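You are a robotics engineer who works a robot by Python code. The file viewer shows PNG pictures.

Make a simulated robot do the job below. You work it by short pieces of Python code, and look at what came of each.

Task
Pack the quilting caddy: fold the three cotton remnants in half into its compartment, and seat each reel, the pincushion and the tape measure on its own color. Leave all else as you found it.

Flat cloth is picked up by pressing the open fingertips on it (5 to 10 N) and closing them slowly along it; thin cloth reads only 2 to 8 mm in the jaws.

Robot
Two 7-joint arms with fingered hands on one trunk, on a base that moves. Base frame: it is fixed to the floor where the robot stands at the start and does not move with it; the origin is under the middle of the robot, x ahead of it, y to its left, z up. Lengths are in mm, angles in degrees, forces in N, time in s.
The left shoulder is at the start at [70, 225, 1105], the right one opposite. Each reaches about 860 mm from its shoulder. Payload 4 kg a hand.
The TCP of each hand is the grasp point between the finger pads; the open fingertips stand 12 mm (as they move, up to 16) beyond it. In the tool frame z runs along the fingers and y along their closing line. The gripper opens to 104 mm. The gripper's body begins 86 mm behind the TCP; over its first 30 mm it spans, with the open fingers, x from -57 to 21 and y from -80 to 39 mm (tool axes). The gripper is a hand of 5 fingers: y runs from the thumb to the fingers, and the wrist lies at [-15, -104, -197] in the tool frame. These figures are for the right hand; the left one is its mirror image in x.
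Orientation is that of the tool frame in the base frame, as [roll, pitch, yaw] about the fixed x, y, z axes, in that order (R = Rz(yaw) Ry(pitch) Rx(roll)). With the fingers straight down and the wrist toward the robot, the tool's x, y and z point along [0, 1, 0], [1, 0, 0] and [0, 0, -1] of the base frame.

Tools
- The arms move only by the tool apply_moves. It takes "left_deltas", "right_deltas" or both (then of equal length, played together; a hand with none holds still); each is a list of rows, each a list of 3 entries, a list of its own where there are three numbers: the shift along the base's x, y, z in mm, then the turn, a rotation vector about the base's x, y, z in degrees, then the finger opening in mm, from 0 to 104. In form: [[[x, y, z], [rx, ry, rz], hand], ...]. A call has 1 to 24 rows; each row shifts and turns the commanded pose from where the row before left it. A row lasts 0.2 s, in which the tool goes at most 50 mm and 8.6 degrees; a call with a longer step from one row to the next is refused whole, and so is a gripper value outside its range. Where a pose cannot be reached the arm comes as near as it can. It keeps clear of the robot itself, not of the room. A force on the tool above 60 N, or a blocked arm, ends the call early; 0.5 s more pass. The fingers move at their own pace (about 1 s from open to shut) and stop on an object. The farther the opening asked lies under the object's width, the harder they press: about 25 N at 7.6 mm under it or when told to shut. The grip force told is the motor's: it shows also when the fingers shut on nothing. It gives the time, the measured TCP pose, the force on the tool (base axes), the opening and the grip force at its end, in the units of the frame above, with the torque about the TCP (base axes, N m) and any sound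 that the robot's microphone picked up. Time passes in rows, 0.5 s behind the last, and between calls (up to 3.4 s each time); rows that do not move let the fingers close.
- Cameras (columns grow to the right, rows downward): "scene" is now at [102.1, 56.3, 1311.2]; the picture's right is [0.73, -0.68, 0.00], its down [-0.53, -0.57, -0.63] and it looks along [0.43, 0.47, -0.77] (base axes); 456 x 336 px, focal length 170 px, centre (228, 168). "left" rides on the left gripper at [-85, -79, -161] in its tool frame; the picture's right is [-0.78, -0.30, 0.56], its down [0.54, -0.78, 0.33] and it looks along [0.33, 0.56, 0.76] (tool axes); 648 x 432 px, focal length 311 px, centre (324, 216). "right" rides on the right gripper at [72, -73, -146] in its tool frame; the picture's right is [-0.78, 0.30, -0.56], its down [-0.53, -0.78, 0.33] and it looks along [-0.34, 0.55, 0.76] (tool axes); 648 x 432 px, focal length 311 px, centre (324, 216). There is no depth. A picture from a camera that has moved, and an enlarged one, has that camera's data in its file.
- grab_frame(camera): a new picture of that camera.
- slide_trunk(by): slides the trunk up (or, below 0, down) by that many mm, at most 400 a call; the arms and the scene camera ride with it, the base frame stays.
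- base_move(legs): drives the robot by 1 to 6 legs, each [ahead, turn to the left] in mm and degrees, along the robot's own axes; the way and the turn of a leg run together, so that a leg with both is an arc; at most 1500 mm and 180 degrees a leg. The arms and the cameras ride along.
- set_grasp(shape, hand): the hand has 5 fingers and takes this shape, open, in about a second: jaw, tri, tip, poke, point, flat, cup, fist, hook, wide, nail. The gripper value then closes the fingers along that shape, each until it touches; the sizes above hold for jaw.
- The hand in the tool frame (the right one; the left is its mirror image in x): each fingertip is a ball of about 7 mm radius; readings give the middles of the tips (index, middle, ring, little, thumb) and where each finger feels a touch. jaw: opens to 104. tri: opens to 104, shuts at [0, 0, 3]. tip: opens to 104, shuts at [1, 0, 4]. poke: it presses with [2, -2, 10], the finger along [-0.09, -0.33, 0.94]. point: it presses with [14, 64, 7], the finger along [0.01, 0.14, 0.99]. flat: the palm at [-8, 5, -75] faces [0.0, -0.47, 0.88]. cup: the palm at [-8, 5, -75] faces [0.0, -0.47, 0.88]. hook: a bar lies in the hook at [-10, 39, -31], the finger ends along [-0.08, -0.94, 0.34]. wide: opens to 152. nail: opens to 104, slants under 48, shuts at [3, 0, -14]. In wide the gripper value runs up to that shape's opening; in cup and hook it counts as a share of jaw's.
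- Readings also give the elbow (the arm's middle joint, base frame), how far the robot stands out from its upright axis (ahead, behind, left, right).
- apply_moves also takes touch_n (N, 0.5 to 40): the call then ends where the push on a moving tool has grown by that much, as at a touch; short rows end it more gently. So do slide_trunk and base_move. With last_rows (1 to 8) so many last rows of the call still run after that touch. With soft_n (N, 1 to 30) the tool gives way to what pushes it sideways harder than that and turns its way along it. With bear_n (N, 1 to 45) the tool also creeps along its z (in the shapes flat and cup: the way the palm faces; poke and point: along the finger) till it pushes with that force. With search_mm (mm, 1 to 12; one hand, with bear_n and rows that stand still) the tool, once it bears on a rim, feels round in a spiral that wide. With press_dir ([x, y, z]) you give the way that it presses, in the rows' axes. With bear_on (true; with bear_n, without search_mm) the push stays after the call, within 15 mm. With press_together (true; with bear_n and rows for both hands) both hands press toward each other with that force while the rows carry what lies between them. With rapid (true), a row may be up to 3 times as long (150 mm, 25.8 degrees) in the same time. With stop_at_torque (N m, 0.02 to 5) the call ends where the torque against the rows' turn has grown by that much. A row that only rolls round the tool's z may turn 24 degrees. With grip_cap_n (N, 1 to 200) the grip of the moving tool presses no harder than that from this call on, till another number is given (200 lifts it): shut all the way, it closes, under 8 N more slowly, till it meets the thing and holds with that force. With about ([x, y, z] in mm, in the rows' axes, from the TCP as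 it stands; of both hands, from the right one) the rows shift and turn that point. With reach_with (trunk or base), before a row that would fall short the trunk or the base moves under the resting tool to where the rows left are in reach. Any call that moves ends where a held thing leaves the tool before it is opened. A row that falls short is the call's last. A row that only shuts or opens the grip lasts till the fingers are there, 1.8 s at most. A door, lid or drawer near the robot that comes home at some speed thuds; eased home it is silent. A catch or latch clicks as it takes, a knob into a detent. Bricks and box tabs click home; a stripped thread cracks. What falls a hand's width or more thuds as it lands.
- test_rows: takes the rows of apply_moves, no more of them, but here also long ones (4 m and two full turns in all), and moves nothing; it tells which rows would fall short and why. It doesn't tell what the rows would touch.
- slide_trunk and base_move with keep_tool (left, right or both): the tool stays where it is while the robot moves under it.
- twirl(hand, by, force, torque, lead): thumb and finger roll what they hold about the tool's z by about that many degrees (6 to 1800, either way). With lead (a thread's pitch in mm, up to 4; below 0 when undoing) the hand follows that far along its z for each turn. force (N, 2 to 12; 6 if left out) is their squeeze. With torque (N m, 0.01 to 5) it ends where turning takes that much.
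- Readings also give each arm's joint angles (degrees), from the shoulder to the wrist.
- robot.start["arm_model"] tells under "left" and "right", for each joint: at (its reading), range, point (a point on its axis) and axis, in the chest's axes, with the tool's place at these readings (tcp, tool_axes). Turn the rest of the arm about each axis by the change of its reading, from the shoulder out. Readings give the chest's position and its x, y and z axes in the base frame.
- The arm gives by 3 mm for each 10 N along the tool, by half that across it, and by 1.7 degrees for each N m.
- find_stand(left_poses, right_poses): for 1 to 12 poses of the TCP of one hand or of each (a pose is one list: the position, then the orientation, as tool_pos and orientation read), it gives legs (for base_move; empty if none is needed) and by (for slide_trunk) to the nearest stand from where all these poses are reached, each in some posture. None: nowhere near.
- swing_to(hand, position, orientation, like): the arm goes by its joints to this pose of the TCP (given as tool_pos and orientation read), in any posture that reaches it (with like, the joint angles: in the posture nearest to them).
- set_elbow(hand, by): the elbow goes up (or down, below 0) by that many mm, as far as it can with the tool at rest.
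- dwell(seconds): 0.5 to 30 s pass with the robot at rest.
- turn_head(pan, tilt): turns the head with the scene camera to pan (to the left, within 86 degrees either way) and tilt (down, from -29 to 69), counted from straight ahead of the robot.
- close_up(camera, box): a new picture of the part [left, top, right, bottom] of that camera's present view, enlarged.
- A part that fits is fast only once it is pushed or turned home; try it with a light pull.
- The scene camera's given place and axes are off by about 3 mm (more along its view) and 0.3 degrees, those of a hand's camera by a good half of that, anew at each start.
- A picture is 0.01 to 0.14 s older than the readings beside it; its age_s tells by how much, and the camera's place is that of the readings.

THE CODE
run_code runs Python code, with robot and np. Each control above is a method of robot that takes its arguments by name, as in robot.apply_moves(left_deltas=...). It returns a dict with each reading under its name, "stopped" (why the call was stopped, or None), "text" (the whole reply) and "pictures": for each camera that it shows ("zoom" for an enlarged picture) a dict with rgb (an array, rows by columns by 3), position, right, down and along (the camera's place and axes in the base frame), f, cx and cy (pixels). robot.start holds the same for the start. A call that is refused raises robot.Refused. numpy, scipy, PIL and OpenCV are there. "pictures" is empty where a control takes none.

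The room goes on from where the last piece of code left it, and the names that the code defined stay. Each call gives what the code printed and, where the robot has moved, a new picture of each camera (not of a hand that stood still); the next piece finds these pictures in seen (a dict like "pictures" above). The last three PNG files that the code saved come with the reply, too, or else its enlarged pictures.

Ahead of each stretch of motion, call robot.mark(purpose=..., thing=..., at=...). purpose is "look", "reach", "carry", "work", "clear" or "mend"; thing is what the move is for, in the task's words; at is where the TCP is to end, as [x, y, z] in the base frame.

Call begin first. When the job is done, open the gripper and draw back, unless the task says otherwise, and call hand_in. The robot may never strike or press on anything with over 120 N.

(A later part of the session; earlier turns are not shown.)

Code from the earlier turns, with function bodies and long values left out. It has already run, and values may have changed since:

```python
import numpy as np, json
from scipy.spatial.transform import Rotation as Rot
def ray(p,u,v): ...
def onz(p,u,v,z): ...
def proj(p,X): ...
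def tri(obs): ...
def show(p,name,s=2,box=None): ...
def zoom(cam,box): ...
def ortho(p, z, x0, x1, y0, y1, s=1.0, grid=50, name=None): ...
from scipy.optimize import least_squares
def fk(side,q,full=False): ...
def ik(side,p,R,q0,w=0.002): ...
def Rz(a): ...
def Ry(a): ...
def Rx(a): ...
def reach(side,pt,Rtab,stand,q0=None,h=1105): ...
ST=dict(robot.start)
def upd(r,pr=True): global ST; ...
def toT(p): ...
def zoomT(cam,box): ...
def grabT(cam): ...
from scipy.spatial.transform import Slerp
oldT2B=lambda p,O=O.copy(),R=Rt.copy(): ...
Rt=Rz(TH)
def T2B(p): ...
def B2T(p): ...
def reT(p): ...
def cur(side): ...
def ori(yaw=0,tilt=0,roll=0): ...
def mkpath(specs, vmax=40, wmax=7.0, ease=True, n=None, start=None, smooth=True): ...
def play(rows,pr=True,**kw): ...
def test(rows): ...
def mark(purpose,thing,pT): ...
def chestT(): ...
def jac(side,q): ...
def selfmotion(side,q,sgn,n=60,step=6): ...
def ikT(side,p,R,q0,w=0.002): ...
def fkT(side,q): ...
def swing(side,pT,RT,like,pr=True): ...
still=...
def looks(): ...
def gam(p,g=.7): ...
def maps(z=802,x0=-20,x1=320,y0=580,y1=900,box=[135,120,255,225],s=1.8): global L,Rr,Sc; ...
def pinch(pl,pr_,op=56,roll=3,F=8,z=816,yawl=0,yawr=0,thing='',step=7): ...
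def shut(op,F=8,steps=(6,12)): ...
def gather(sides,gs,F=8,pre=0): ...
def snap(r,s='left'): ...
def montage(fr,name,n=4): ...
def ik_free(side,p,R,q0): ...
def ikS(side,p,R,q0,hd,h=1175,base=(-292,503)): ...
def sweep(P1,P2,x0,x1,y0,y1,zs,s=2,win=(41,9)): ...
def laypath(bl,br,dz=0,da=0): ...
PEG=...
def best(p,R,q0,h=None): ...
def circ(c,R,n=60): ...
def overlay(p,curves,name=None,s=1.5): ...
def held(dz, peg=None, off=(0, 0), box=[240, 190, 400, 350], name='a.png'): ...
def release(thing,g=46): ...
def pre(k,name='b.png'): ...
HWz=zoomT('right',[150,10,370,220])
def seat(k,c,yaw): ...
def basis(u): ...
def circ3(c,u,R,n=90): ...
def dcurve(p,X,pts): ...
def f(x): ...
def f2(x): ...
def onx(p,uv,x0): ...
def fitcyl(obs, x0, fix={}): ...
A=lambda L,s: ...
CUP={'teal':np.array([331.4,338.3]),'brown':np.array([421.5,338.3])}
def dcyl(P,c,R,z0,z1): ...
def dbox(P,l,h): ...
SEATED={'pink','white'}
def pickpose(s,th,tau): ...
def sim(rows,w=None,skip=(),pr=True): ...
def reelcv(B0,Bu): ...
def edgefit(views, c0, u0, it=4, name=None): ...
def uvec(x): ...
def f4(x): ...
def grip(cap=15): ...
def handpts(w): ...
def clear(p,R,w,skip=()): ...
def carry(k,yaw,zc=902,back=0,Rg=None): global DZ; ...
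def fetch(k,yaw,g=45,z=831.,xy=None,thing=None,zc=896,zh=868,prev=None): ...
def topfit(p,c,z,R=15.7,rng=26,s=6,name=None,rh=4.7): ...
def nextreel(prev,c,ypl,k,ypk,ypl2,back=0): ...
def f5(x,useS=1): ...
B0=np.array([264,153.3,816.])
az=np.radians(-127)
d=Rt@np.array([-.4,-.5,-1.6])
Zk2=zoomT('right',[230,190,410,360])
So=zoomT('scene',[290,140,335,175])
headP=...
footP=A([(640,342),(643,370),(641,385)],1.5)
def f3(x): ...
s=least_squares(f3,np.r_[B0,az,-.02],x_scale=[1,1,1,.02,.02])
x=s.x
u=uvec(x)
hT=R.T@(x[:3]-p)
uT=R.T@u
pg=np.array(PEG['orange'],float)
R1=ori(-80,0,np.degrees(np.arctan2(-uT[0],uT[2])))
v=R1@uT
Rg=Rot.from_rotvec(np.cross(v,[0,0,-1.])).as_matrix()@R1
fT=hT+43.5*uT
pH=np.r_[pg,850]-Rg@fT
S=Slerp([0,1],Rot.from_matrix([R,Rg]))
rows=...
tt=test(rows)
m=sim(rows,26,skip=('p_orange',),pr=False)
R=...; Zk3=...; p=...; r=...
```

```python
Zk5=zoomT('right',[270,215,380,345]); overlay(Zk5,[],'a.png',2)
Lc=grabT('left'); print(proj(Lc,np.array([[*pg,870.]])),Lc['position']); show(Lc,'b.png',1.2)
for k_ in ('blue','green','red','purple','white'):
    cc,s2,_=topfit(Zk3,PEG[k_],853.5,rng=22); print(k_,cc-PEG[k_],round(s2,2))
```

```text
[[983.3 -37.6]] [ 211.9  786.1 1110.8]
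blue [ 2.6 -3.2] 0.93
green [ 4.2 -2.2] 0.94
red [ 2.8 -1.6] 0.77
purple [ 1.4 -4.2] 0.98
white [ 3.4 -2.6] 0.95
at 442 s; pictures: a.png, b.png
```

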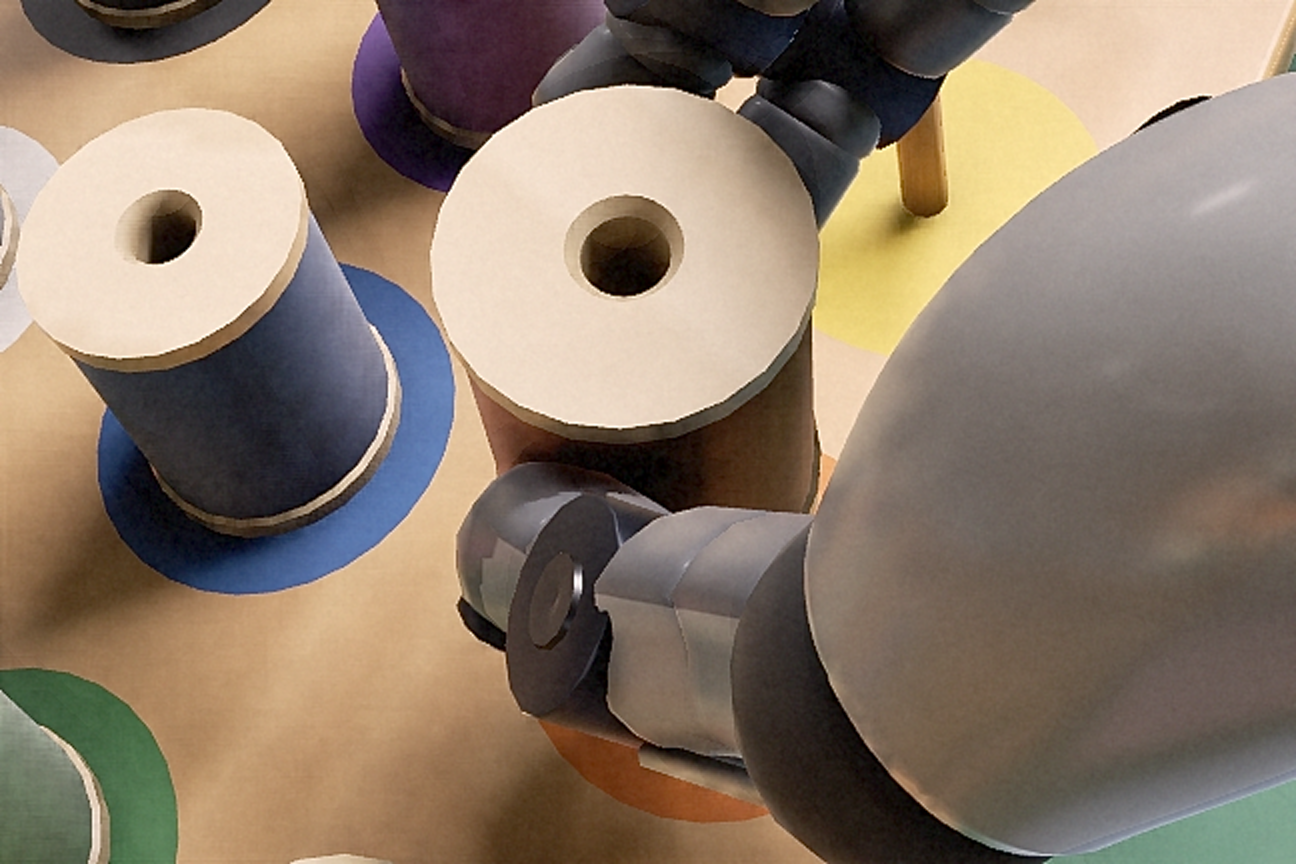

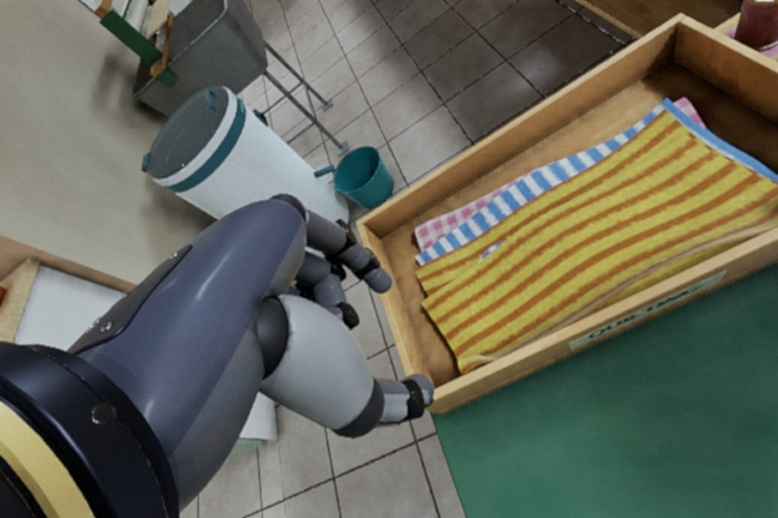

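```python
D={'blue':[(345,265),(400,283),(440,330),(455,395),(440,470),(395,540),(320,583),(240,594),(165,575),(115,525),(98,460)],
'yellow':[(950,60),(1020,72),(1070,105),(1098,148),(820,333),(880,352)],'orange':[(540,722),(580,775),(640,810),(700,822),(760,820),(835,460)],
'purple':[(378,15),(355,60),(357,120),(390,170),(440,190)],'green':[(20,668),(90,683),(150,730),(178,800)],'black':[(25,15),(70,52),(130,62),(210,45),(265,5)]}
def adj(Z,v):
    Q=dict(Z); Q['position']=Z['position']+v[:3]
    if len(v)>3:
        M=Rot.from_rotvec(np.radians(v[3:6])).as_matrix()
        for k_ in ('right','down','along'): Q[k_]=M@Z[k_]
    return Q
def g(v):
    Q=adj(Zk5,v); out=[]
    for k_,P in D.items():
        for uv in A(P,2): out.append(np.linalg.norm(onz(Q,uv[0],uv[1],810)[:2]-PEG[k_])-23)
    return np.r_[out,0.15*v[3:6]]
sv=least_squares(g,np.zeros(6)); print(sv.x,np.abs(sv.fun).max()); Q=adj(Zk5,sv.x)
for k_ in ('blue','green','red','purple','white'):
    cc,s2,_=topfit(adj(Zk3,sv.x),PEG[k_],853.5,rng=22); print(k_,cc-PEG[k_],round(s2,2))
headP=A([(430,260),(445,195),(490,135),(560,97),(640,85),(720,100),(785,150),(815,215),(812,290),(775,360),(700,412),(615,428),(530,410),(465,355)],2)
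footP=A([(818,440),(820,470),(816,500)],2); sideL=A([(478,395),(497,470)],2); sideR=A([(813,340),(815,420)],2)
def sil(Z,c,u,Rr_,pts):
    out=[]
    for uv in pts:
        o,d=ray(Z,*uv); n=np.cross(d,u); out.append((abs((o-c)@n)/np.linalg.norm(n)-Rr_)*6)
    return out
def f6(x,Rh=15.8):
    u=np.array([x[3],x[4],-1.]); u/=np.linalg.norm(u)
    rel=R.T@(x[:3]+17*u+(Zk5['position']-Q['position'])-p)
    return np.r_[dcurve(Q,circ3(x[:3],u,Rh,1500),headP),dcurve(Q,circ3(x[:3]+42.5*u,u,Rh,1500),footP),sil(Q,x[:3],u,x[5],np.vstack([sideL,sideR]))]
for Rh in (15.6,15.8,16):
    s=least_squares(f6,np.r_[p+R@hT,.01,.01,15],x_scale=[1,1,1,.02,.02,1],args=(Rh,)); x=s.x; u=np.array([x[3],x[4],-1.]); u/=np.linalg.norm(u)
    print(Rh,'head',x[:3],'foot',x[:3]+43.5*u,'tilt',np.degrees(x[3:5]),x[5],np.abs(s.fun).max())
overlay(Q,reelcv(x[:3],u)+[(circ([*PEG[k_],810],23),(0,255,255)) for k_ in D],'a.png',2);
```

```text
[ 0.9  2.5 -1.1 -0.3  0.5  0.3] 0.7027736401499496
blue [ 0.8 -0.2] 0.97
green [1.8 0.1] 0.98
red [1.4 0.6] 0.77
purple [ 0.1 -0.6] 0.99
white [0.6 0.9] 0.98
15.6 head [308.9 468.8 895.6] foot [312.1 470.4 852.3] tilt [4.2 2.1] 14.570172530789826 3.356798660637088
15.8 head [309.7 467.9 893.7] foot [313.  469.3 850.4] tilt [4.3 1.9] 14.785608646547054 2.8838287809671455
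16 head [310.5 467.1 892. ] foot [313.8 468.5 848.7] tilt [4.3 1.9] 14.966390191492296 2.710522554036718
at 442 s; pictures: a.png
```

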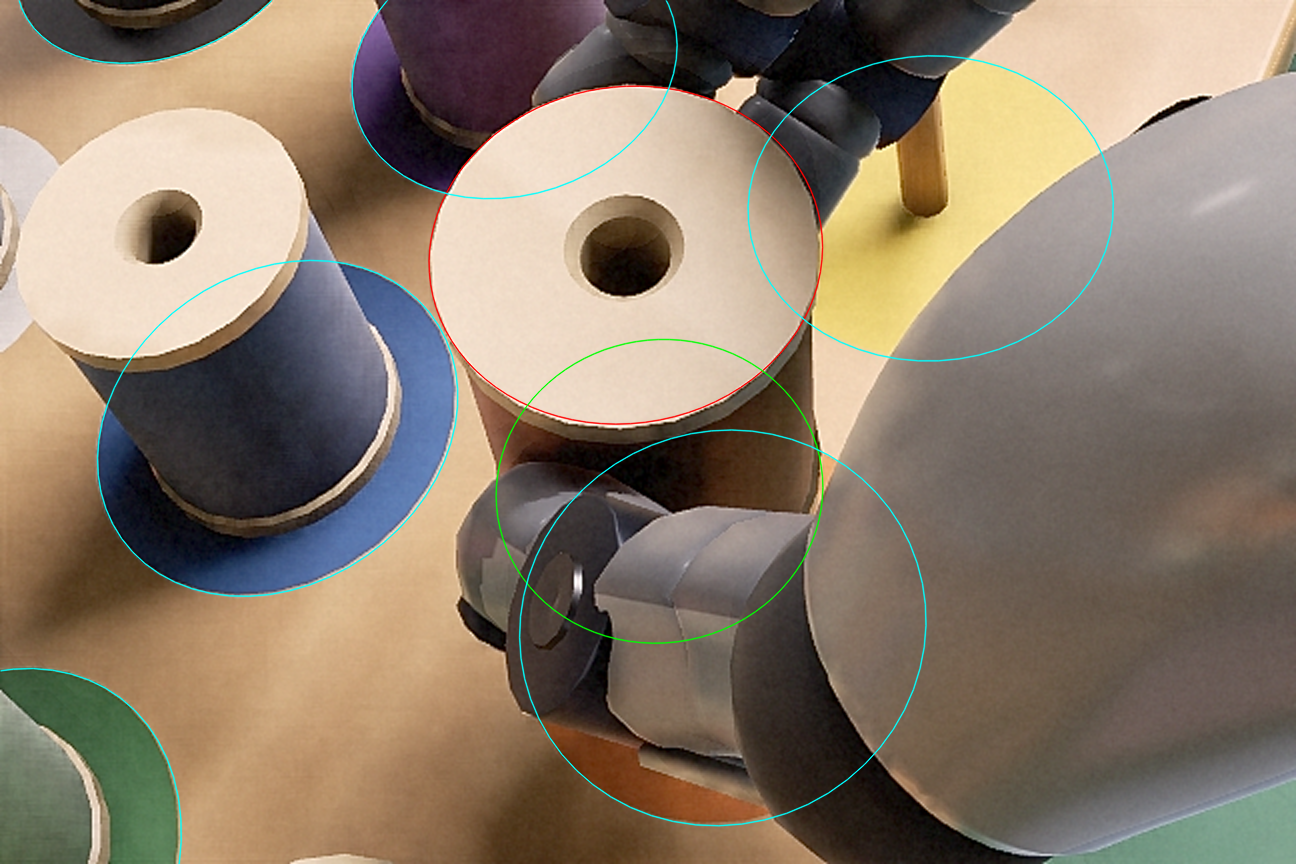

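```python
foot=np.array([313.3,468.6,849.6]); u=np.array([np.tan(np.radians(4.3)),np.tan(np.radians(1.3)),-1]); u/=np.linalg.norm(u)
M=Rot.from_rotvec(np.cross(u,[0,0,-1.])).as_matrix(); R2=M@R
p2=np.r_[pg,foot[2]-3]+M@(p-foot); p3=np.r_[pg,809.3]+M@(p-foot); print(p2,p3,clear(p3,R2,38,('p_orange',)))
r1=mkpath({'right':[(p2,R2,None)]},vmax=5,wmax=2.5,ease=False)
r2=mkpath({'right':[(p3,R2,None)]},vmax=5,ease=False,start={'right':(p2,R2)})
rows={'right_deltas':r1['right_deltas']+still(1,0)+r2['right_deltas']}
tt=test(rows); print(tt[:40]); mark('mend','orange reel',p3)
r=play(rows,touch_n=6); p,R=cur('right'); print('above seat by',p[2]-p3[2])
Zk6=zoomT('right',[240,200,400,360]); overlay(adj(Zk6,sv.x),[(circ([*pg,853.5],16),(255,0,0)),(circ([*pg,810],23),(0,255,255))],'a.png');
```

```text
[312.5 463.4 875.9] [312.5 463.4 838.6] [(5.7, 'mid', 'p_yellow'), (10.0, 'thumb', 'p_red'), (11.6, 'mid', 'board'), (12.2, 'idx', 'p_yellow')]
every row is in reach
right fingertips a
t 445.2 stop None base [-78.5, 609.9, 11.5] chest z 1175.2
  left T [294.7 849.8 945.5] ori [178.1, 6.3, 102.1] F [0.5, -0.1, -0.3] w 48.6 g 0.2 elbT [ -91.5 1029.6 1140. ] q [72.2, 70.2, -74.8, 101.7, 65.7, -54.2, 39.4]
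  right T [313.2 463.7 840.5] ori [178.8, -41.4, 22.8] F [-0.2, 1.7, 3.7] w 24.8 g 7.8 elbT [ 102.5  275.6 1123. ] q [82.5, 2.8, -116.9, 83.4, -138.3, 96.1, 6.2]
  >> right_touch: [[4.8, 14.5, 2.2], [-7.3, 14.3, 4.0], -, -, [0.7, -14.6, 2.0]] | right joints allow a turn about the tool's z of: [240.0, -60.0] | stops so far: 1, the hardest at 80 N
above seat by 1.8800942879433933
at 445 s; pictures: scene, right, a.png
```

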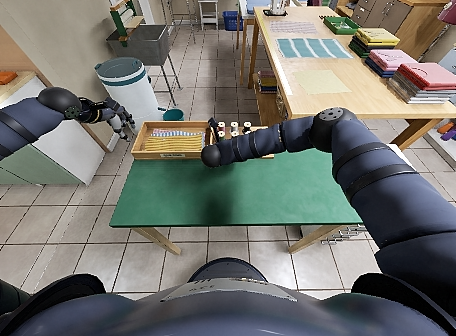

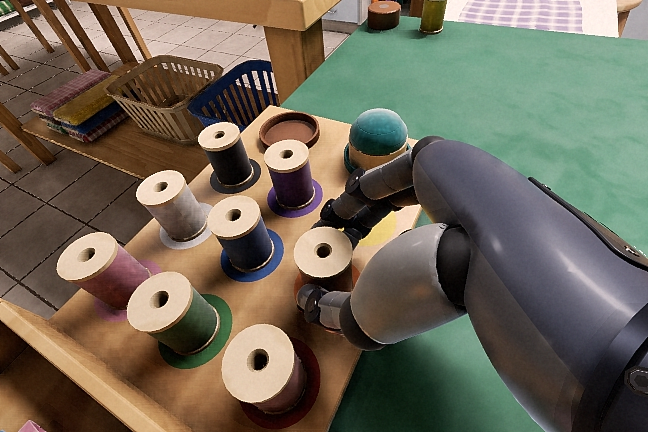

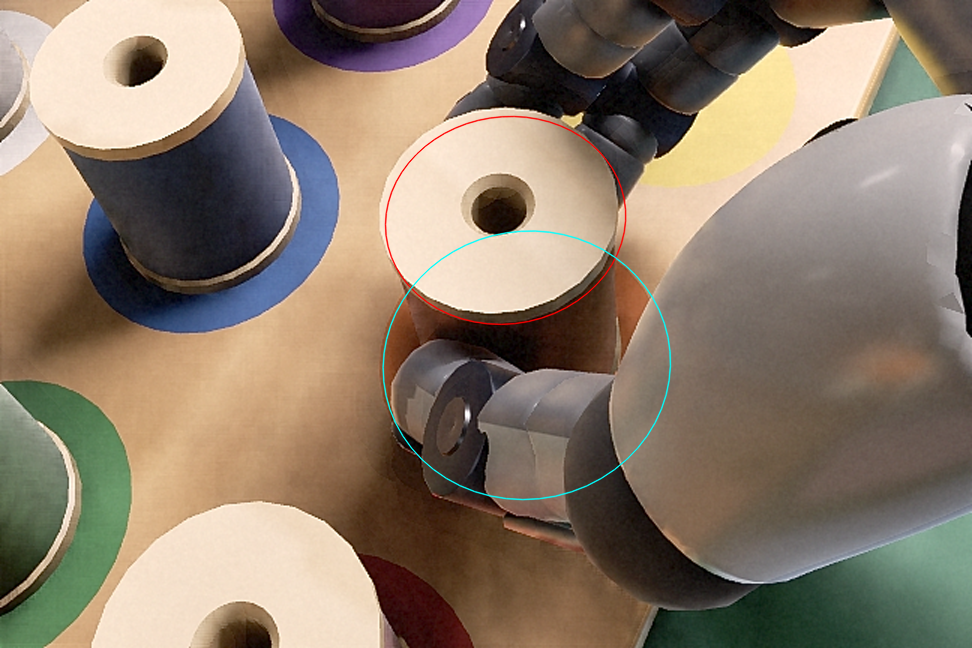

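```python
SEATED|={'red','purple','blue'}
for y_ in (-30,-35,-40,-45,-50): print(y_,clear((*PEG['yellow'],841),ori(y_),38,('p_yellow',))[:3])
r=release('orange reel',38); print(r['right_gripper_width'],r.get('right_touch')); SEATED.add('orange')
if not r.get('right_touch'):
    r=fetch('yellow',-55,prev='orange')
    if r: c,sc,o=pre('yellow','c.png')
Sz=zoomT('scene',[200,115,280,165]); show(Sz,'a.png',2)
```

```text
-30 [(1.5, 'idx', 'p_purple'), (13.2, 'mid', 'pin'), (16.7, 'mid', 'p_purple')]
-35 [(4.0, 'idx', 'p_purple'), (10.8, 'mid', 'pin'), (15.9, 'mid', 'tealcup')]
-40 [(6.8, 'idx', 'p_purple'), (8.5, 'mid', 'pin'), (15.1, 'mid', 'tealcup')]
-45 [(6.5, 'mid', 'pin'), (10.0, 'idx', 'p_purple'), (14.5, 'mid', 'tealcup')]
-50 [(4.9, 'mid', 'pin'), (13.2, 'idx', 'p_purple'), (14.2, 'mid', 'tealcup')]
  >> left_mean force: [0.73, 0.78, -0.45] | right_mean force: [0.09, -0.99, -0.49] | right joints allow a turn about the tool's z of: [240.0, -60.0] | stops so far: 1, the hardest at 80 N
38.2 None
rows 17 min clearance 11.3
  >> right joints allow a turn about the tool's z of: [50.0, -40.0] | stops so far: 1, the hardest at 80 N
at [365.9  40.7 829.2] F [1.1, -0.6, -0.7] w 44.3 touch None stop None q [90.7, 44.1, -121.9, 65.1, -117.9, 56.9, -86.0]
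reel [366.9  42.3] score 0.99 tool off [ 1.8 -0.7]
at 451 s; pictures: scene, right, c.png, a.png
```

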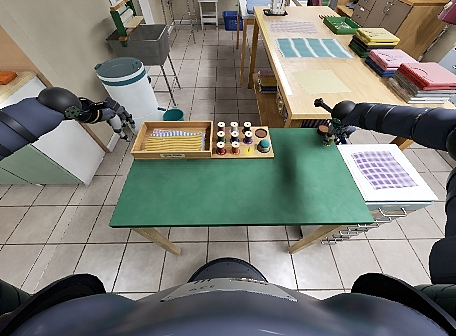

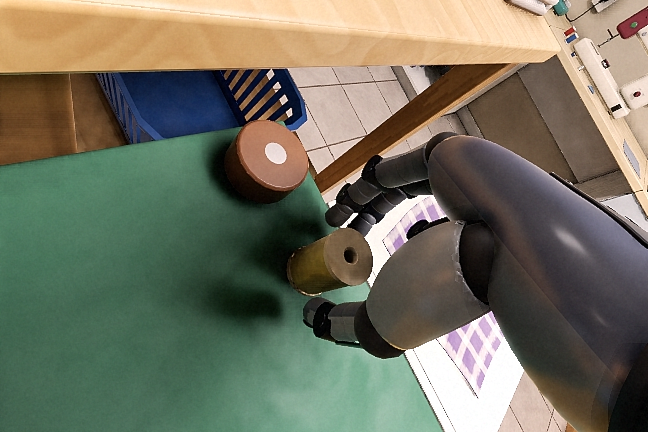

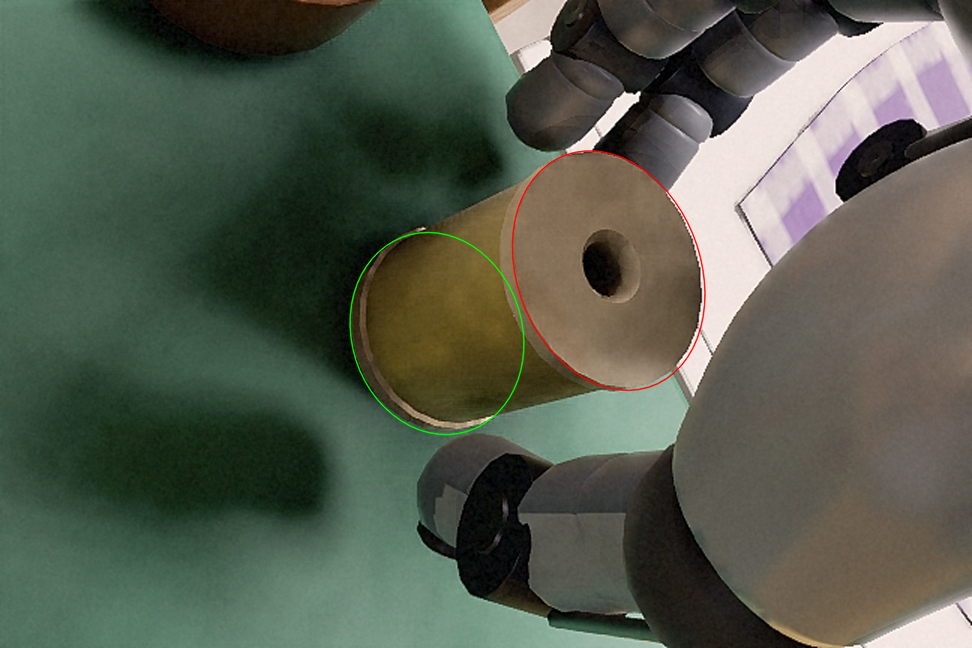

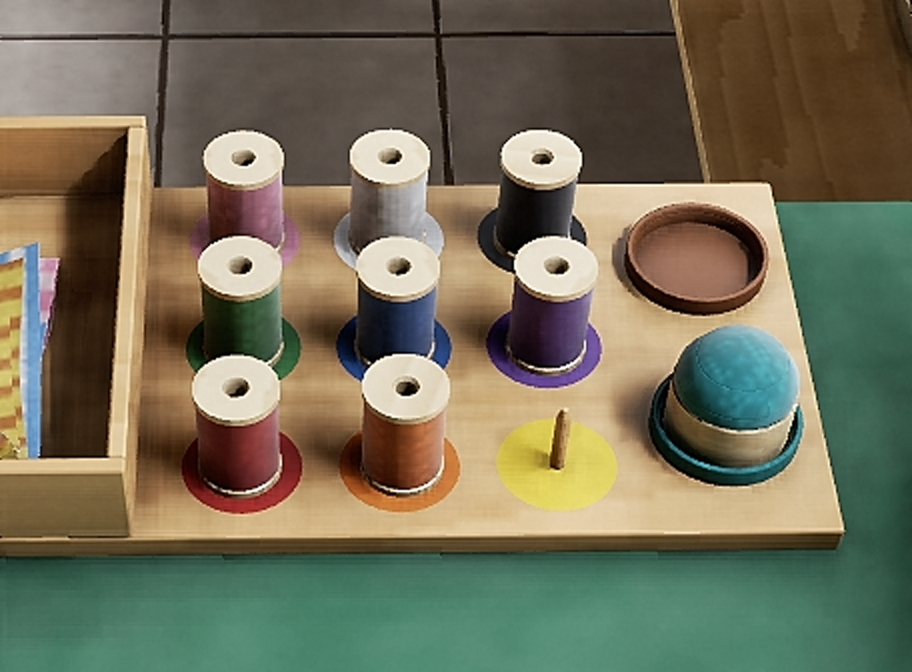

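```python
ZT=zoomT('right',[205,105,330,215]); HY=grabT('right'); show(ZT,'c.png',1.5)
r=play({'right_deltas':still(1,0)+still(2,0)},pr=False,grip_cap_n=7); tc=r.get('right_touch'); print(r['right_gripper_width'],r['right_grip_force'],tc)
if tc and tc[0] and tc[1] and tc[4]:
    k='yellow'; p,R=cur('right'); DZ=p[2]-800; pg=np.array(PEG[k],float); Rg=ori(-42); STAND=set()
    c,sc,_=topfit(zoomT('right',[240,190,400,350]),p[:2],844,rng=23); o=R.T@np.r_[c-p[:2],0]; t=pg-(Rg@o)[:2]; print(o)
    rows=mkpath({'right':[((p[0]-1,p[1]+3,p[2]+14),None,None),((345,130,852),ori(-52),None),((312,265,884),ori(-46),None),((303,330,898),ori(-43),None),((t[0]-2,t[1]-12,896),Rg,None),((*t,848+DZ),Rg,None)]},vmax=28,wmax=5)
    tt=test(rows); m=sim(rows,26,skip=('p_yellow',),pr=False); print(len(rows['right_deltas']),tt[:30],m)
    pp=p.copy(); mm=99
    for d_,_,_ in rows['right_deltas']:
        pp=pp+Rt.T@np.array(d_); rr=np.linalg.norm(pp[:2]-CUP['teal'])
        if rr<42: mm=min(mm,pp[2]-DZ-854)
    print('foot over pincushion',mm)
    if tt.startswith('every') and m>5 and mm>6:
        mark('carry','yellow reel',[*t,810+DZ]); r=play(rows)
        if not r['stopped']:
            c,Z=held(DZ,pg); p,_=cur('right'); Sz=zoomT('scene',[230,130,270,162])
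            overlay(Sz,[(circ([*c,p[2]-DZ+44],16),(255,0,0)),(circ([*c,p[2]-DZ],16),(0,255,0)),(np.array([[*pg,810],[*pg,842]]),(0,255,255))],'b.png',1.5)
```

```text
>> left_mean force: [1.3, -0.87, -1.61] | right_mean force: [1.01, -0.53, -1.18] | right_touch: [[8.3, 13.7, 4.0], [-5.3, 11.5, 2.6], -, -, [1.8, -15.2, 2.7]] | right joints allow a turn about the tool's z of: [50.0, -40.0] | stops so far: 1, the hardest at 80 N
24.1 5.7 [[8.3, 13.7, 4.0], [-5.3, 11.5, 2.6], None, None, [1.8, -15.2, 2.7]]
[3.7 0.4 0. ]
16 every row is in reach
right fi 26.4
foot over pincushion 14.047999999999888
t 457.0 stop None base [-78.5, 609.9, 11.5] chest z 1175.2
  left T [295.1 849.4 945.3] ori [178.1, 6.3, 102.1] F [-0.5, -0.4, -2.1] w 48.6 g 0.1 elbT [ -90.5 1029.4 1140. ] q [72.2, 70.2, -74.8, 101.7, 65.7, -54.2, 39.4]
  right T [310.9 403.8 877.1] ori [-179.8, 0.3, 60.2] F [0.9, -1.4, 0.9] w 23.0 g 7.1 elbT [  98.5  204.8 1193. ] q [94.7, 15.2, -114.6, 86.0, -117.9, 83.1, -61.0]
  >> right_touch: [[7.9, 13.2, 3.9], [-4.9, 11.6, 4.4], -, -, [1.2, -14.4, 3.2]] | right joints allow a turn about the tool's z of: [90.0, -80.0] | stops so far: 1, the hardest at 80 N
tcp [310.9 403.8 877.1] top centre [314.9 406.9] score 1.0 off [4.1 3.1] ('to peg', array([-1.4, -0.9]))
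at 457 s; pictures: scene, right, c.png, a.png, b.png
```

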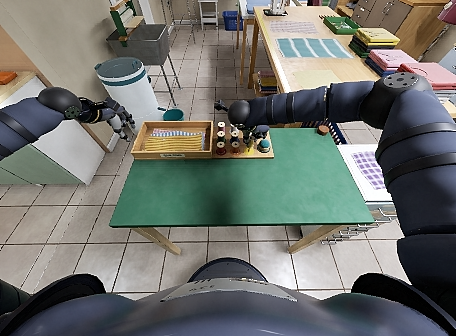

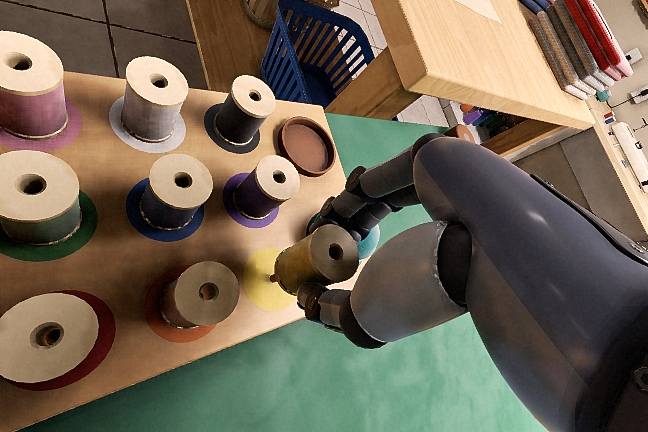

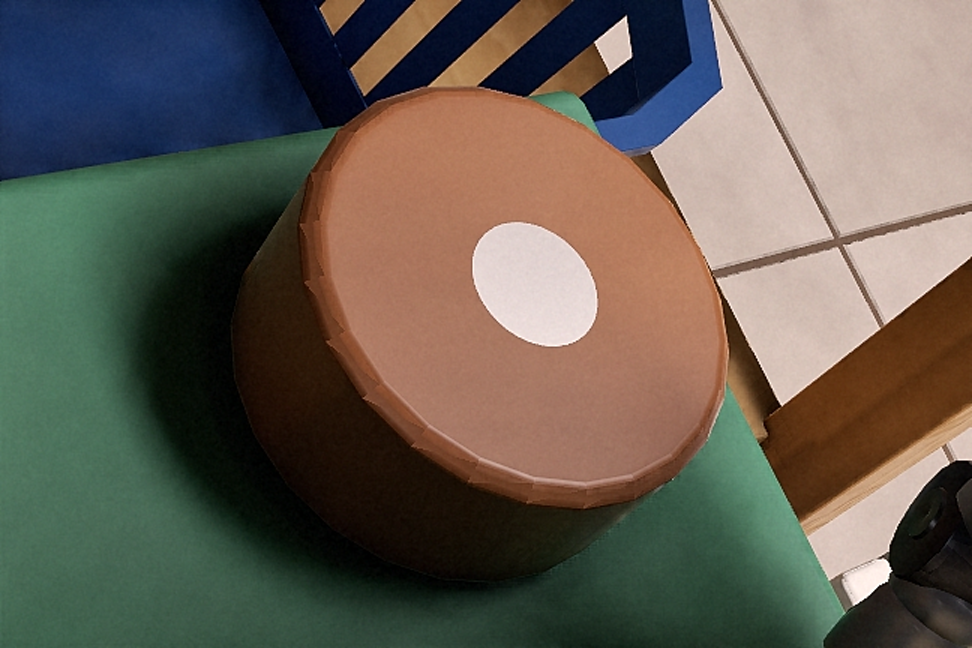

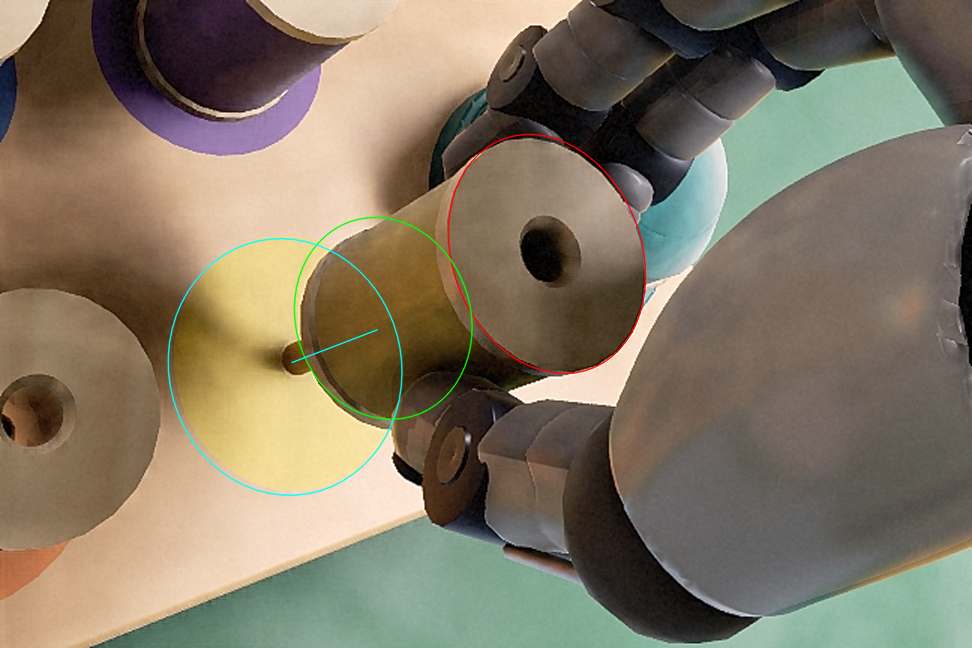

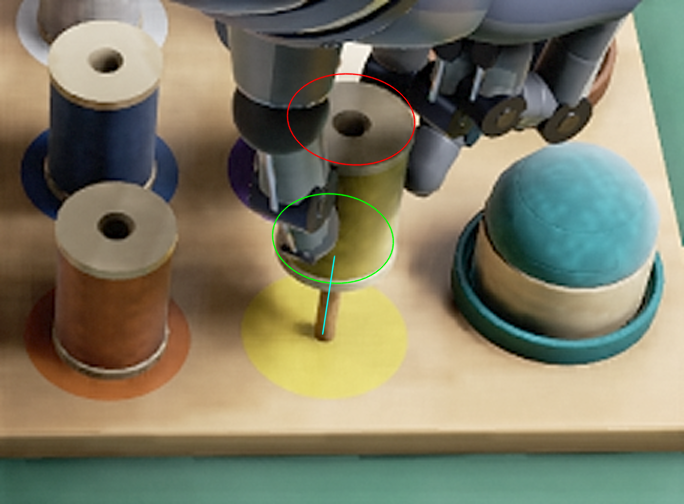

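```python
ok=seat('yellow',np.array([313.7,406.7]),-42); print(ok)
St=zoomT('scene',[308,116,340,142]); show(St,'b.png',1.5)
print(tri([(ZT,535/1.5,284/1.5),(HWz,581/1.5,211/1.5)]))
y,e=fitcyl([(ZT,A([(302,215),(303,280),(330,345),(365,402),(420,450),(470,484),(560,506),(640,497)],1.5),'top'),(ZT,A([(232,340),(245,410),(290,485),(360,548),(440,579),(520,578)],1.5),'bot')],[440,41,24,820,800],fix={4}); print(y,e)
for z_ in (821,822,823,824): print(z_,onz(ZT,535/1.5,284/1.5,z_))
qa=np.array(ST['right_joint angles'])
for y_ in (-60,-70,-80,-90,-100):
    for tl in (0,8):
        for rl in (0,-10):
            R_=ori(y_,tl,rl); q,e,m=best((440,41,821),R_,qa)
            print(y_,tl,rl,'e%.0f m%.0f'%(e,m),np.round(q).astype(int).tolist(),clear((440,41,821),R_,60,('tape',))[:2])
```

```text
>> right_touch: [[7.3, 14.4, 3.2], [-6.2, 12.0, 4.3], -, -, [-0.2, -15.0, 2.9]] | right joints allow a turn about the tool's z of: [80.0, -80.0] | stops so far: 1, the hardest at 80 N
seat: foot z 811.1 F [-1.4, 0.3, 2.3] stop None
tcp [310.8 402.5 840.7] top centre [313.9 404.4] score 0.99 off [3.1 1.9] ('to peg', array([-0.4,  1.6]))
True
(array([439.7,  40. , 824.8]), array([0.5, 0.5]))
[440.3  39.   23.9 821.  800. ] 1.2251945160994233
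821 [441.   37.8 821. ]
822 [440.6  38.5 822. ]
823 [440.3  39.3 823. ]
824 [439.9  40.1 824. ]
-60 0 0 e0 m16 [77, 22, -103, 18, -113, 56, -109] [(-9.2, 'idx', 'bench'), (3.9, 'mid', 'bench')]
-60 0 -10 e15 m5 [76, 15, -106, 7, -112, 59, -116] [(-13.2, 'idx', 'bench'), (-1.3, 'mid', 'bench')]
-60 8 0 e0 m31 [80, 26, -112, 33, -122, 57, -91] [(-6.7, 'idx', 'bench'), (4.4, 'thumb', 'table')]
-60 8 -10 e7 m5 [75, 13, -114, 7, -114, 58, -109] [(-11.4, 'idx', 'bench'), (1.4, 'mid', 'bench')]
-70 0 0 e7 m5 [76, 16, -101, 7, -114, 59, -104] [(-1.5, 'idx', 'bench'), (8.5, 'idx', 'table')]
-70 0 -10 e27 m5 [77, 14, -108, 7, -111, 63, -107] [(-7.3, 'idx', 'bench'), (7.0, 'idx', 'table')]
-70 8 0 e0 m8 [75, 15, -106, 10, -120, 60, -96] [(0.1, 'idx', 'bench'), (4.4, 'thumb', 'table')]
-70 8 -10 e20 m5 [76, 12, -115, 7, -113, 63, -101] [(-4.9, 'idx', 'bench'), (4.4, 'thumb', 'table')]
-80 0 0 e17 m5 [77, 15, -106, 7, -111, 63, -95] [(6.9, 'idx', 'bench'), (8.5, 'idx', 'table')]
-80 0 -10 e38 m5 [77, 14, -106, 7, -113, 68, -99] [(-2.5, 'idx', 'bench'), (7.0, 'idx', 'table')]
-80 8 0 e13 m5 [76, 12, -113, 7, -114, 64, -88] [(4.4, 'thumb', 'table'), (7.8, 'idx', 'bench')]
-80 8 -10 e35 m5 [76, 12, -112, 7, -116, 68, -93] [(-0.5, 'idx', 'bench'), (4.4, 'thumb', 'table')]
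-90 0 0 e28 m5 [77, 14, -106, 7, -111, 67, -86] [(8.5, 'idx', 'table'), (8.5, 'mid', 'table')]
-90 0 -10 e50 m5 [77, 14, -108, 7, -110, 71, -91] [(2.9, 'idx', 'bench'), (6.8, 'thumb', 'bench')]
-90 8 0 e28 m5 [76, 12, -109, 7, -118, 69, -81] [(4.4, 'thumb', 'table'), (13.7, 'idx', 'table')]
-90 8 -10 e50 m5 [76, 12, -112, 7, -114, 72, -87] [(4.1, 'idx', 'bench'), (4.4, 'thumb', 'table')]
-100 0 0 e40 m5 [77, 14, -107, 7, -110, 71, -78] [(8.5, 'idx', 'table'), (8.5, 'mid', 'table')]
-100 0 -10 e62 m5 [78, 14, -109, 7, -107, 75, -83] [(2.2, 'thumb', 'bench'), (7.0, 'idx', 'table')]
-100 8 0 e42 m5 [76, 12, -110, 7, -116, 73, -74] [(4.4, 'thumb', 'table'), (11.2, 'thumb', 'bench')]
-100 8 -10 e64 m5 [77, 12, -113, 7, -111, 76, -80] [(-0.7, 'thumb', 'bench'), (4.4, 'thumb', 'table')]
at 459 s; pictures: scene, right, c.png, b.png
```

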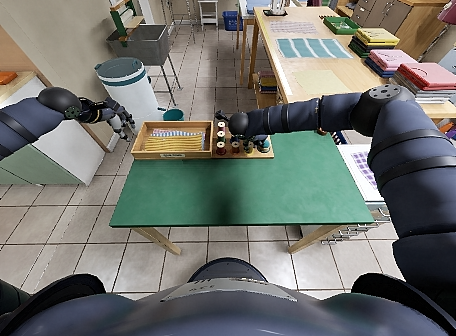

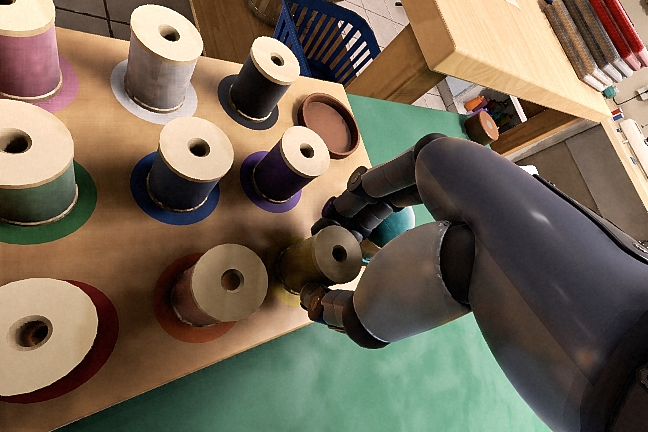

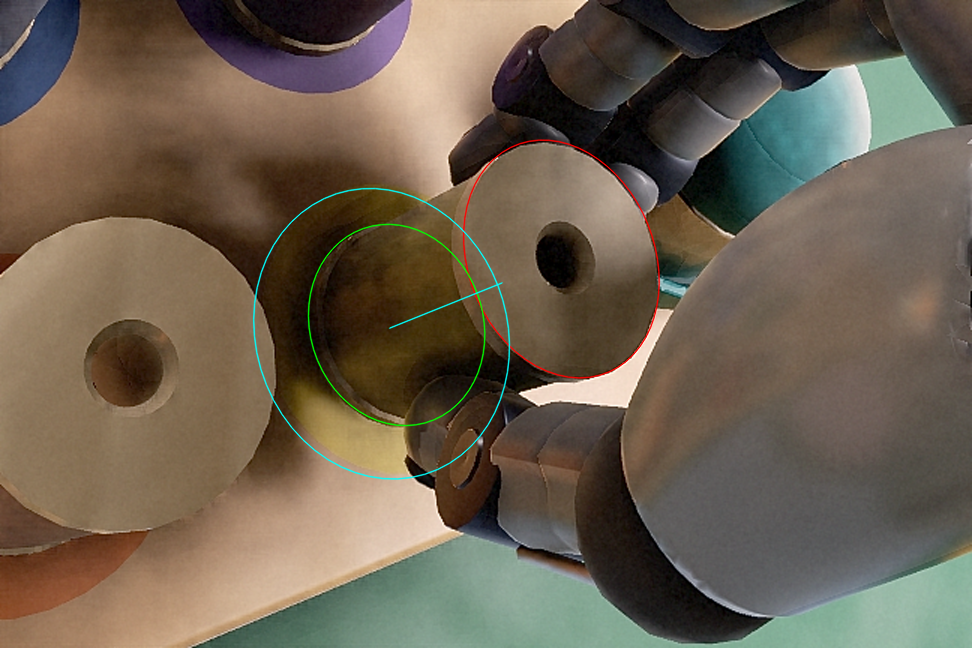

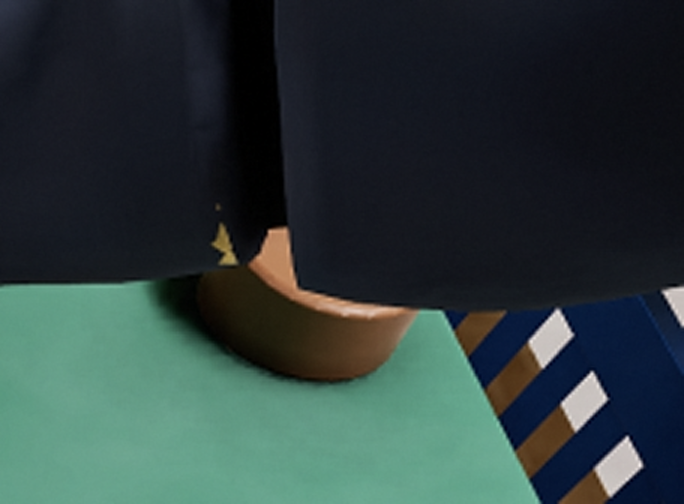

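```python
TP=np.array([440,39.7])
for y_ in (-70,-78,-85):
    for rl in (8,11,14):
        R_=ori(y_,0,rl); pt=np.r_[TP,815.5]-3.7*R_[:,2]; q,e,m=best(pt,R_,qa); q2,e2,m2=best(pt+[0,0,45],R_,qa)
        print(y_,rl,pt,'e%.0f m%.0f'%(e,m),'up e%.0f m%.0f'%(e2,m2),np.round(q).astype(int).tolist(),clear(pt,R_,62,('tape',))[:3],clear(pt+[0,0,30],R_,62,('tape',))[:1])
SEATED.add('yellow')
for y_ in (-30,-40,-50,-60):
    R_=ori(y_,0,11); pt=np.r_[CUP['brown'],826.5]-3.7*R_[:,2]; q,e,m=best(pt,R_,qa); print('cup',y_,'e%.0f m%.0f'%(e,m),clear(pt,R_,58),clear(pt,R_,44)[:1])
```

```text
-70 8 [439.5  39.5 819.2] e0 m27 up e0 m35 [79, 27, -108, 29, -114, 56, -89] [(2.8, 'idx', 'bench'), (5.5, 'mid', 'table'), (7.7, 'thumb', 'table')] [(2.8, 'idx', 'bench')]
-70 11 [439.3  39.5 819.1] e0 m33 up e0 m35 [80, 30, -111, 35, -114, 54, -83] [(4.5, 'idx', 'bench'), (5.0, 'mid', 'table'), (7.7, 'thumb', 'table')] [(4.2, 'idx', 'bench')]
-70 14 [439.2  39.4 819.1] e0 m35 up e0 m35 [81, 33, -112, 40, -116, 52, -78] [(4.5, 'mid', 'table'), (6.2, 'idx', 'bench'), (7.7, 'thumb', 'table')] [(4.7, 'idx', 'bench')]
-78 8 [439.5  39.6 819.2] e0 m14 up e0 m27 [77, 20, -103, 16, -115, 60, -88] [(5.5, 'mid', 'table'), (7.7, 'thumb', 'table'), (8.0, 'idx', 'table')] [(9.8, 'idx', 'bench')]
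-78 11 [439.3  39.6 819.1] e0 m26 up e0 m34 [79, 26, -108, 28, -115, 59, -80] [(5.0, 'mid', 'table'), (7.7, 'thumb', 'table'), (8.4, 'idx', 'table')] [(10.5, 'idx', 'bench')]
-78 14 [439.1  39.5 819.1] e0 m32 up e0 m35 [80, 29, -111, 34, -116, 57, -73] [(4.5, 'mid', 'table'), (7.7, 'thumb', 'table'), (8.9, 'idx', 'table')] [(11.0, 'idx', 'bench')]
-85 8 [439.5  39.7 819.2] e6 m5 up e0 m14 [76, 15, -104, 7, -113, 62, -86] [(5.5, 'mid', 'table'), (7.7, 'thumb', 'table'), (8.0, 'idx', 'table')] [(15.4, 'idx', 'bench')]
-85 11 [439.3  39.6 819.1] e0 m12 up e0 m27 [76, 19, -102, 14, -117, 62, -81] [(5.0, 'mid', 'table'), (7.7, 'thumb', 'table'), (8.4, 'idx', 'table')] [(15.5, 'idx', 'bench')]
-85 14 [439.1  39.6 819.1] e0 m25 up e0 m34 [78, 25, -108, 27, -116, 61, -71] [(4.5, 'mid', 'table'), (7.7, 'thumb', 'table'), (8.9, 'idx', 'table')] [(15.6, 'idx', 'bench')]
cup -30 e0 m35 [(1.2, 'mid', 'browncup'), (2.3, 'thumb', 'browncup'), (3.5, 'idx', 'browncup'), (6.0, 'mid', 'board')] [(-2.9, 'mid', 'browncup')]
cup -40 e0 m35 [(1.2, 'mid', 'browncup'), (2.3, 'thumb', 'browncup'), (3.5, 'idx', 'browncup'), (6.0, 'mid', 'board')] [(-2.9, 'mid', 'browncup')]
cup -50 e0 m35 [(1.2, 'mid', 'browncup'), (2.3, 'thumb', 'browncup'), (3.5, 'idx', 'browncup'), (6.0, 'mid', 'board')] [(-2.9, 'mid', 'browncup')]
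cup -60 e0 m36 [(1.2, 'mid', 'browncup'), (2.3, 'thumb', 'browncup'), (3.5, 'idx', 'browncup'), (6.0, 'mid', 'board')] [(-2.9, 'mid', 'browncup')]
at 459 s; pictures: none, as the robot has not moved
```

```python
r=release('yellow reel',39); print(r['right_gripper_width'],r.get('right_touch'))
Rg=ori(-78,0,10); pt=np.r_[TP,817]-3.7*Rg[:,2]
p,R=cur('right'); S=Slerp([0,1],Rot.from_matrix([R,Rg]))
rows=mkpath({'right':[((p[0],p[1],876),None,None),((322,370,893),S(.1).as_matrix(),44),((405,100,880),S(.92).as_matrix(),62),((pt[0]-3,pt[1],853),Rg,62),(pt,Rg,62)]},vmax=30,wmax=6)
tt=test(rows); m=sim(rows,skip=('p_yellow',)); print(len(rows['right_deltas']),tt[:60],m)
if tt.startswith('every') and m>2.5 and not r.get('right_touch'):
    mark('reach','tape measure',pt)
    r=play(rows); print(r['right_fingertips'],r.get('right_touch'))
    p,R=cur('right'); gc=p+3.7*R[:,2]
    Zp=zoomT('right',[220,170,420,360]); overlay(Zp,[(circ([*gc[:2],800],24),(255,0,0)),(circ([*gc[:2],821.5],24),(0,255,0))],'a.png')
    Sz=zoomT('scene',[200,115,280,165]); show(Sz,'b.png',2)
```

```text
>> left_mean force: [-0.92, 0.27, -0.45] | right_mean force: [-1.2, 0.43, 0.09] | right joints allow a turn about the tool's z of: [80.0, -80.0] | stops so far: 1, the hardest at 80 N
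39.6 None
([311.0, 403.0, 857.0], (13.7, 'mid', 'pin'))
([312.0, 400.0, 881.0], (25.8, 'idx', 'p_purple'))
([322.0, 371.0, 893.0], (28.0, 'mid', 'pin'))
([330.0, 343.0, 893.0], (32.9, 'mid', 'pin'))
([338.0, 315.0, 892.0], (28.8, 'thumb', 'pin'))
([346.0, 286.0, 892.0], (32.3, 'thumb', 'pin'))
([355.0, 257.0, 891.0], (46.8, 'thumb', 'pin'))
([363.0, 227.0, 890.0], (68.0, 'thumb', 'pin'))
([371.0, 198.0, 888.0], (70.3, 'idx', 'bench'))
([380.0, 169.0, 886.0], (62.9, 'idx', 'bench'))
([390.0, 141.0, 884.0], (55.2, 'idx', 'bench'))
([400.0, 113.0, 881.0], (47.0, 'idx', 'bench'))
([411.0, 85.0, 878.0], (36.5, 'idx', 'bench'))
([427.0, 54.0, 868.0], (22.0, 'idx', 'bench'))
([437.0, 40.0, 852.0], (13.1, 'idx', 'bench'))
([439.0, 40.0, 833.0], (6.1, 'thumb', 'tape'))
([439.0, 40.0, 821.0], (4.2, 'thumb', 'tape'))
17 every row is in reach
right fingertips at the last pose, as  4.2
t 464.3 stop None base [-78.5, 609.9, 11.5] chest z 1174.9
  left T [295.5 849.3 945.2] ori [178.2, 6.3, 102.1] F [-0.1, -1.0, -2.3] w 48.6 g 0.1 elbT [ -90.5 1029.4 1140. ] q [72.2, 70.2, -74.7, 101.8, 65.7, -54.2, 39.4]
  right T [439.2  39.1 820.2] ori [-179.8, -9.9, 24.3] F [-0.5, 0.5, -1.2] w 60.8 g 0.1 elbT [  76.1  153.4 1112. ] q [79.6, 24.7, -112.0, 26.3, -110.4, 58.6, -81.3]
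  >> right joints allow a turn about the tool's z of: [0.0, -60.0] | stops so far: 1, the hardest at 80 N
[[8.8, 38.4, 3.8], [-9.0, 38.1, 3.8], [-25.7, -6.6, -54.6], [-36.5, -7.7, -61.4], [0.1, -38.9, 2.8]] None
at 464 s; pictures: scene, right, a.png, b.png
```

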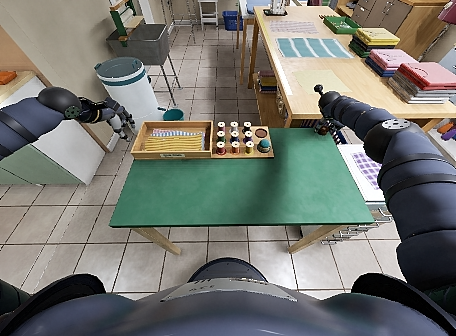

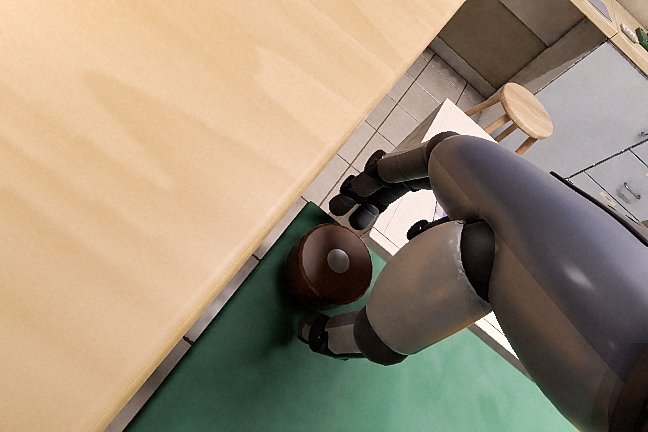

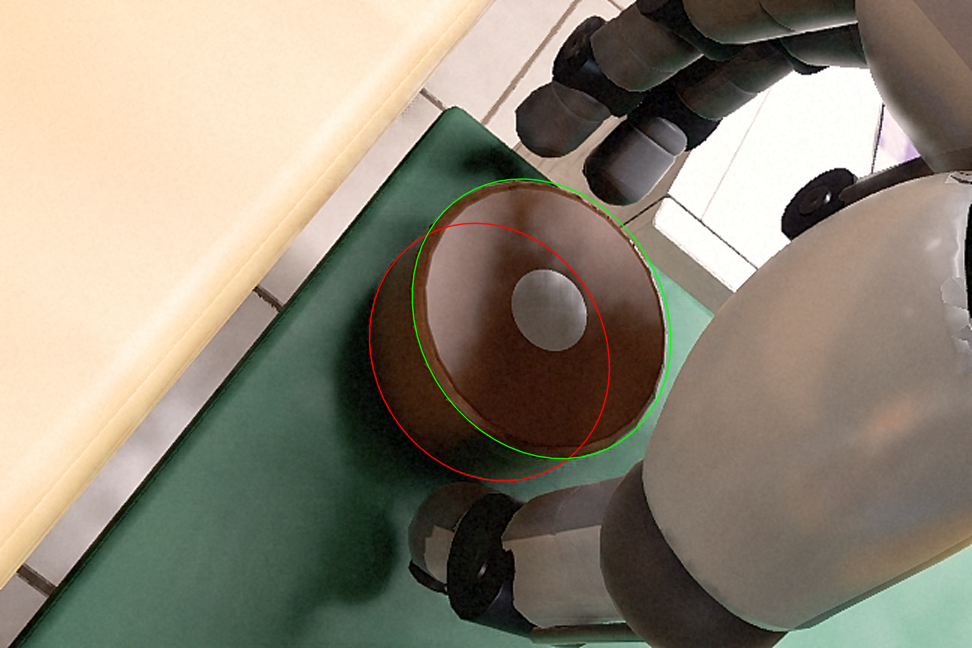

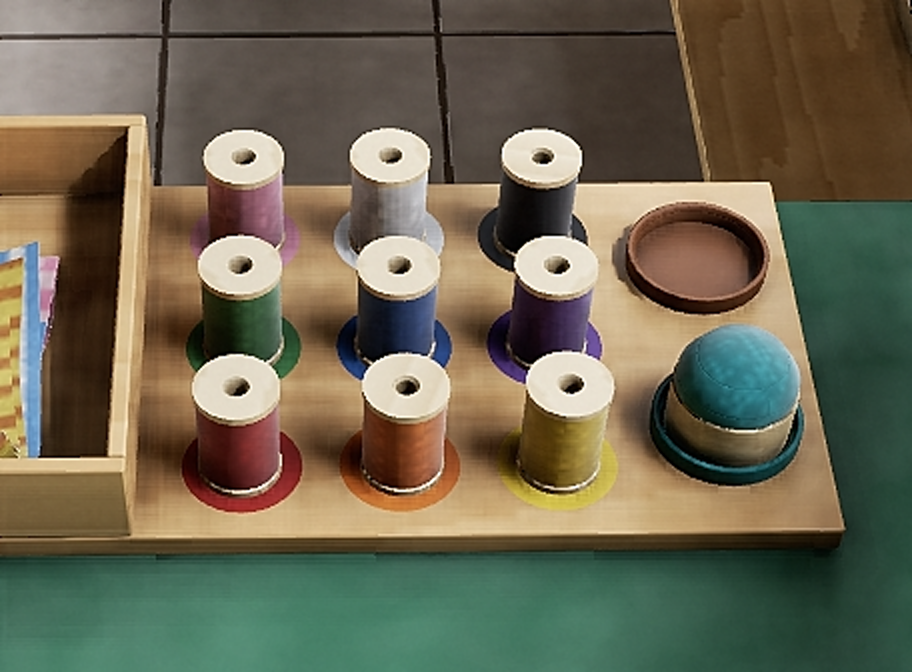

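```python
r=play({'right_deltas':still(1,0)+still(2,0)},grip_cap_n=10); print(r['right_fingertips'])
p,R=cur('right'); gc=p+3.7*R[:,2]
Zp=zoomT('right',[220,170,420,360]); overlay(Zp,[(circ([*gc[:2],800],24),(255,0,0)),(circ([*gc[:2],821.5],24),(0,255,0))],'a.png');
```

```text
t 466.0 stop None base [-78.5, 609.9, 11.5] chest z 1174.9
  left T [295.2 849.4 945.3] ori [178.1, 6.3, 102.1] F [0.0, -0.6, -1.1] w 48.6 g 0.0 elbT [ -90.5 1029.4 1140. ] q [72.2, 70.2, -74.7, 101.7, 65.7, -54.2, 39.4]
  right T [439.1  39.1 820.8] ori [-179.9, -9.9, 24.3] F [0.5, 0.1, -0.9] w 38.2 g 10.0 elbT [  75.9  152.4 1112. ] q [79.7, 24.8, -112.1, 26.4, -110.5, 58.7, -81.1]
  >> left_mean force: [-0.2, -0.98, -1.09] | right_mean force: [-0.04, 0.78, -1.59] | right_touch: [[7.7, 20.6, 4.3], [-6.4, 21.3, 3.9], -, -, [0.3, -22.9, 3.0]] | right joints allow a turn about the tool's z of: [0.0, -60.0] | stops so far: 1, the hardest at 80 N
[[9.1, 26.1, 3.7], [-8.5, 26.0, 3.8], [-25.4, -6.9, -59.9], [-35.6, -6.7, -66.6], [-0.1, -27.5, 4.0]]
at 466 s; pictures: scene, right, a.png
```

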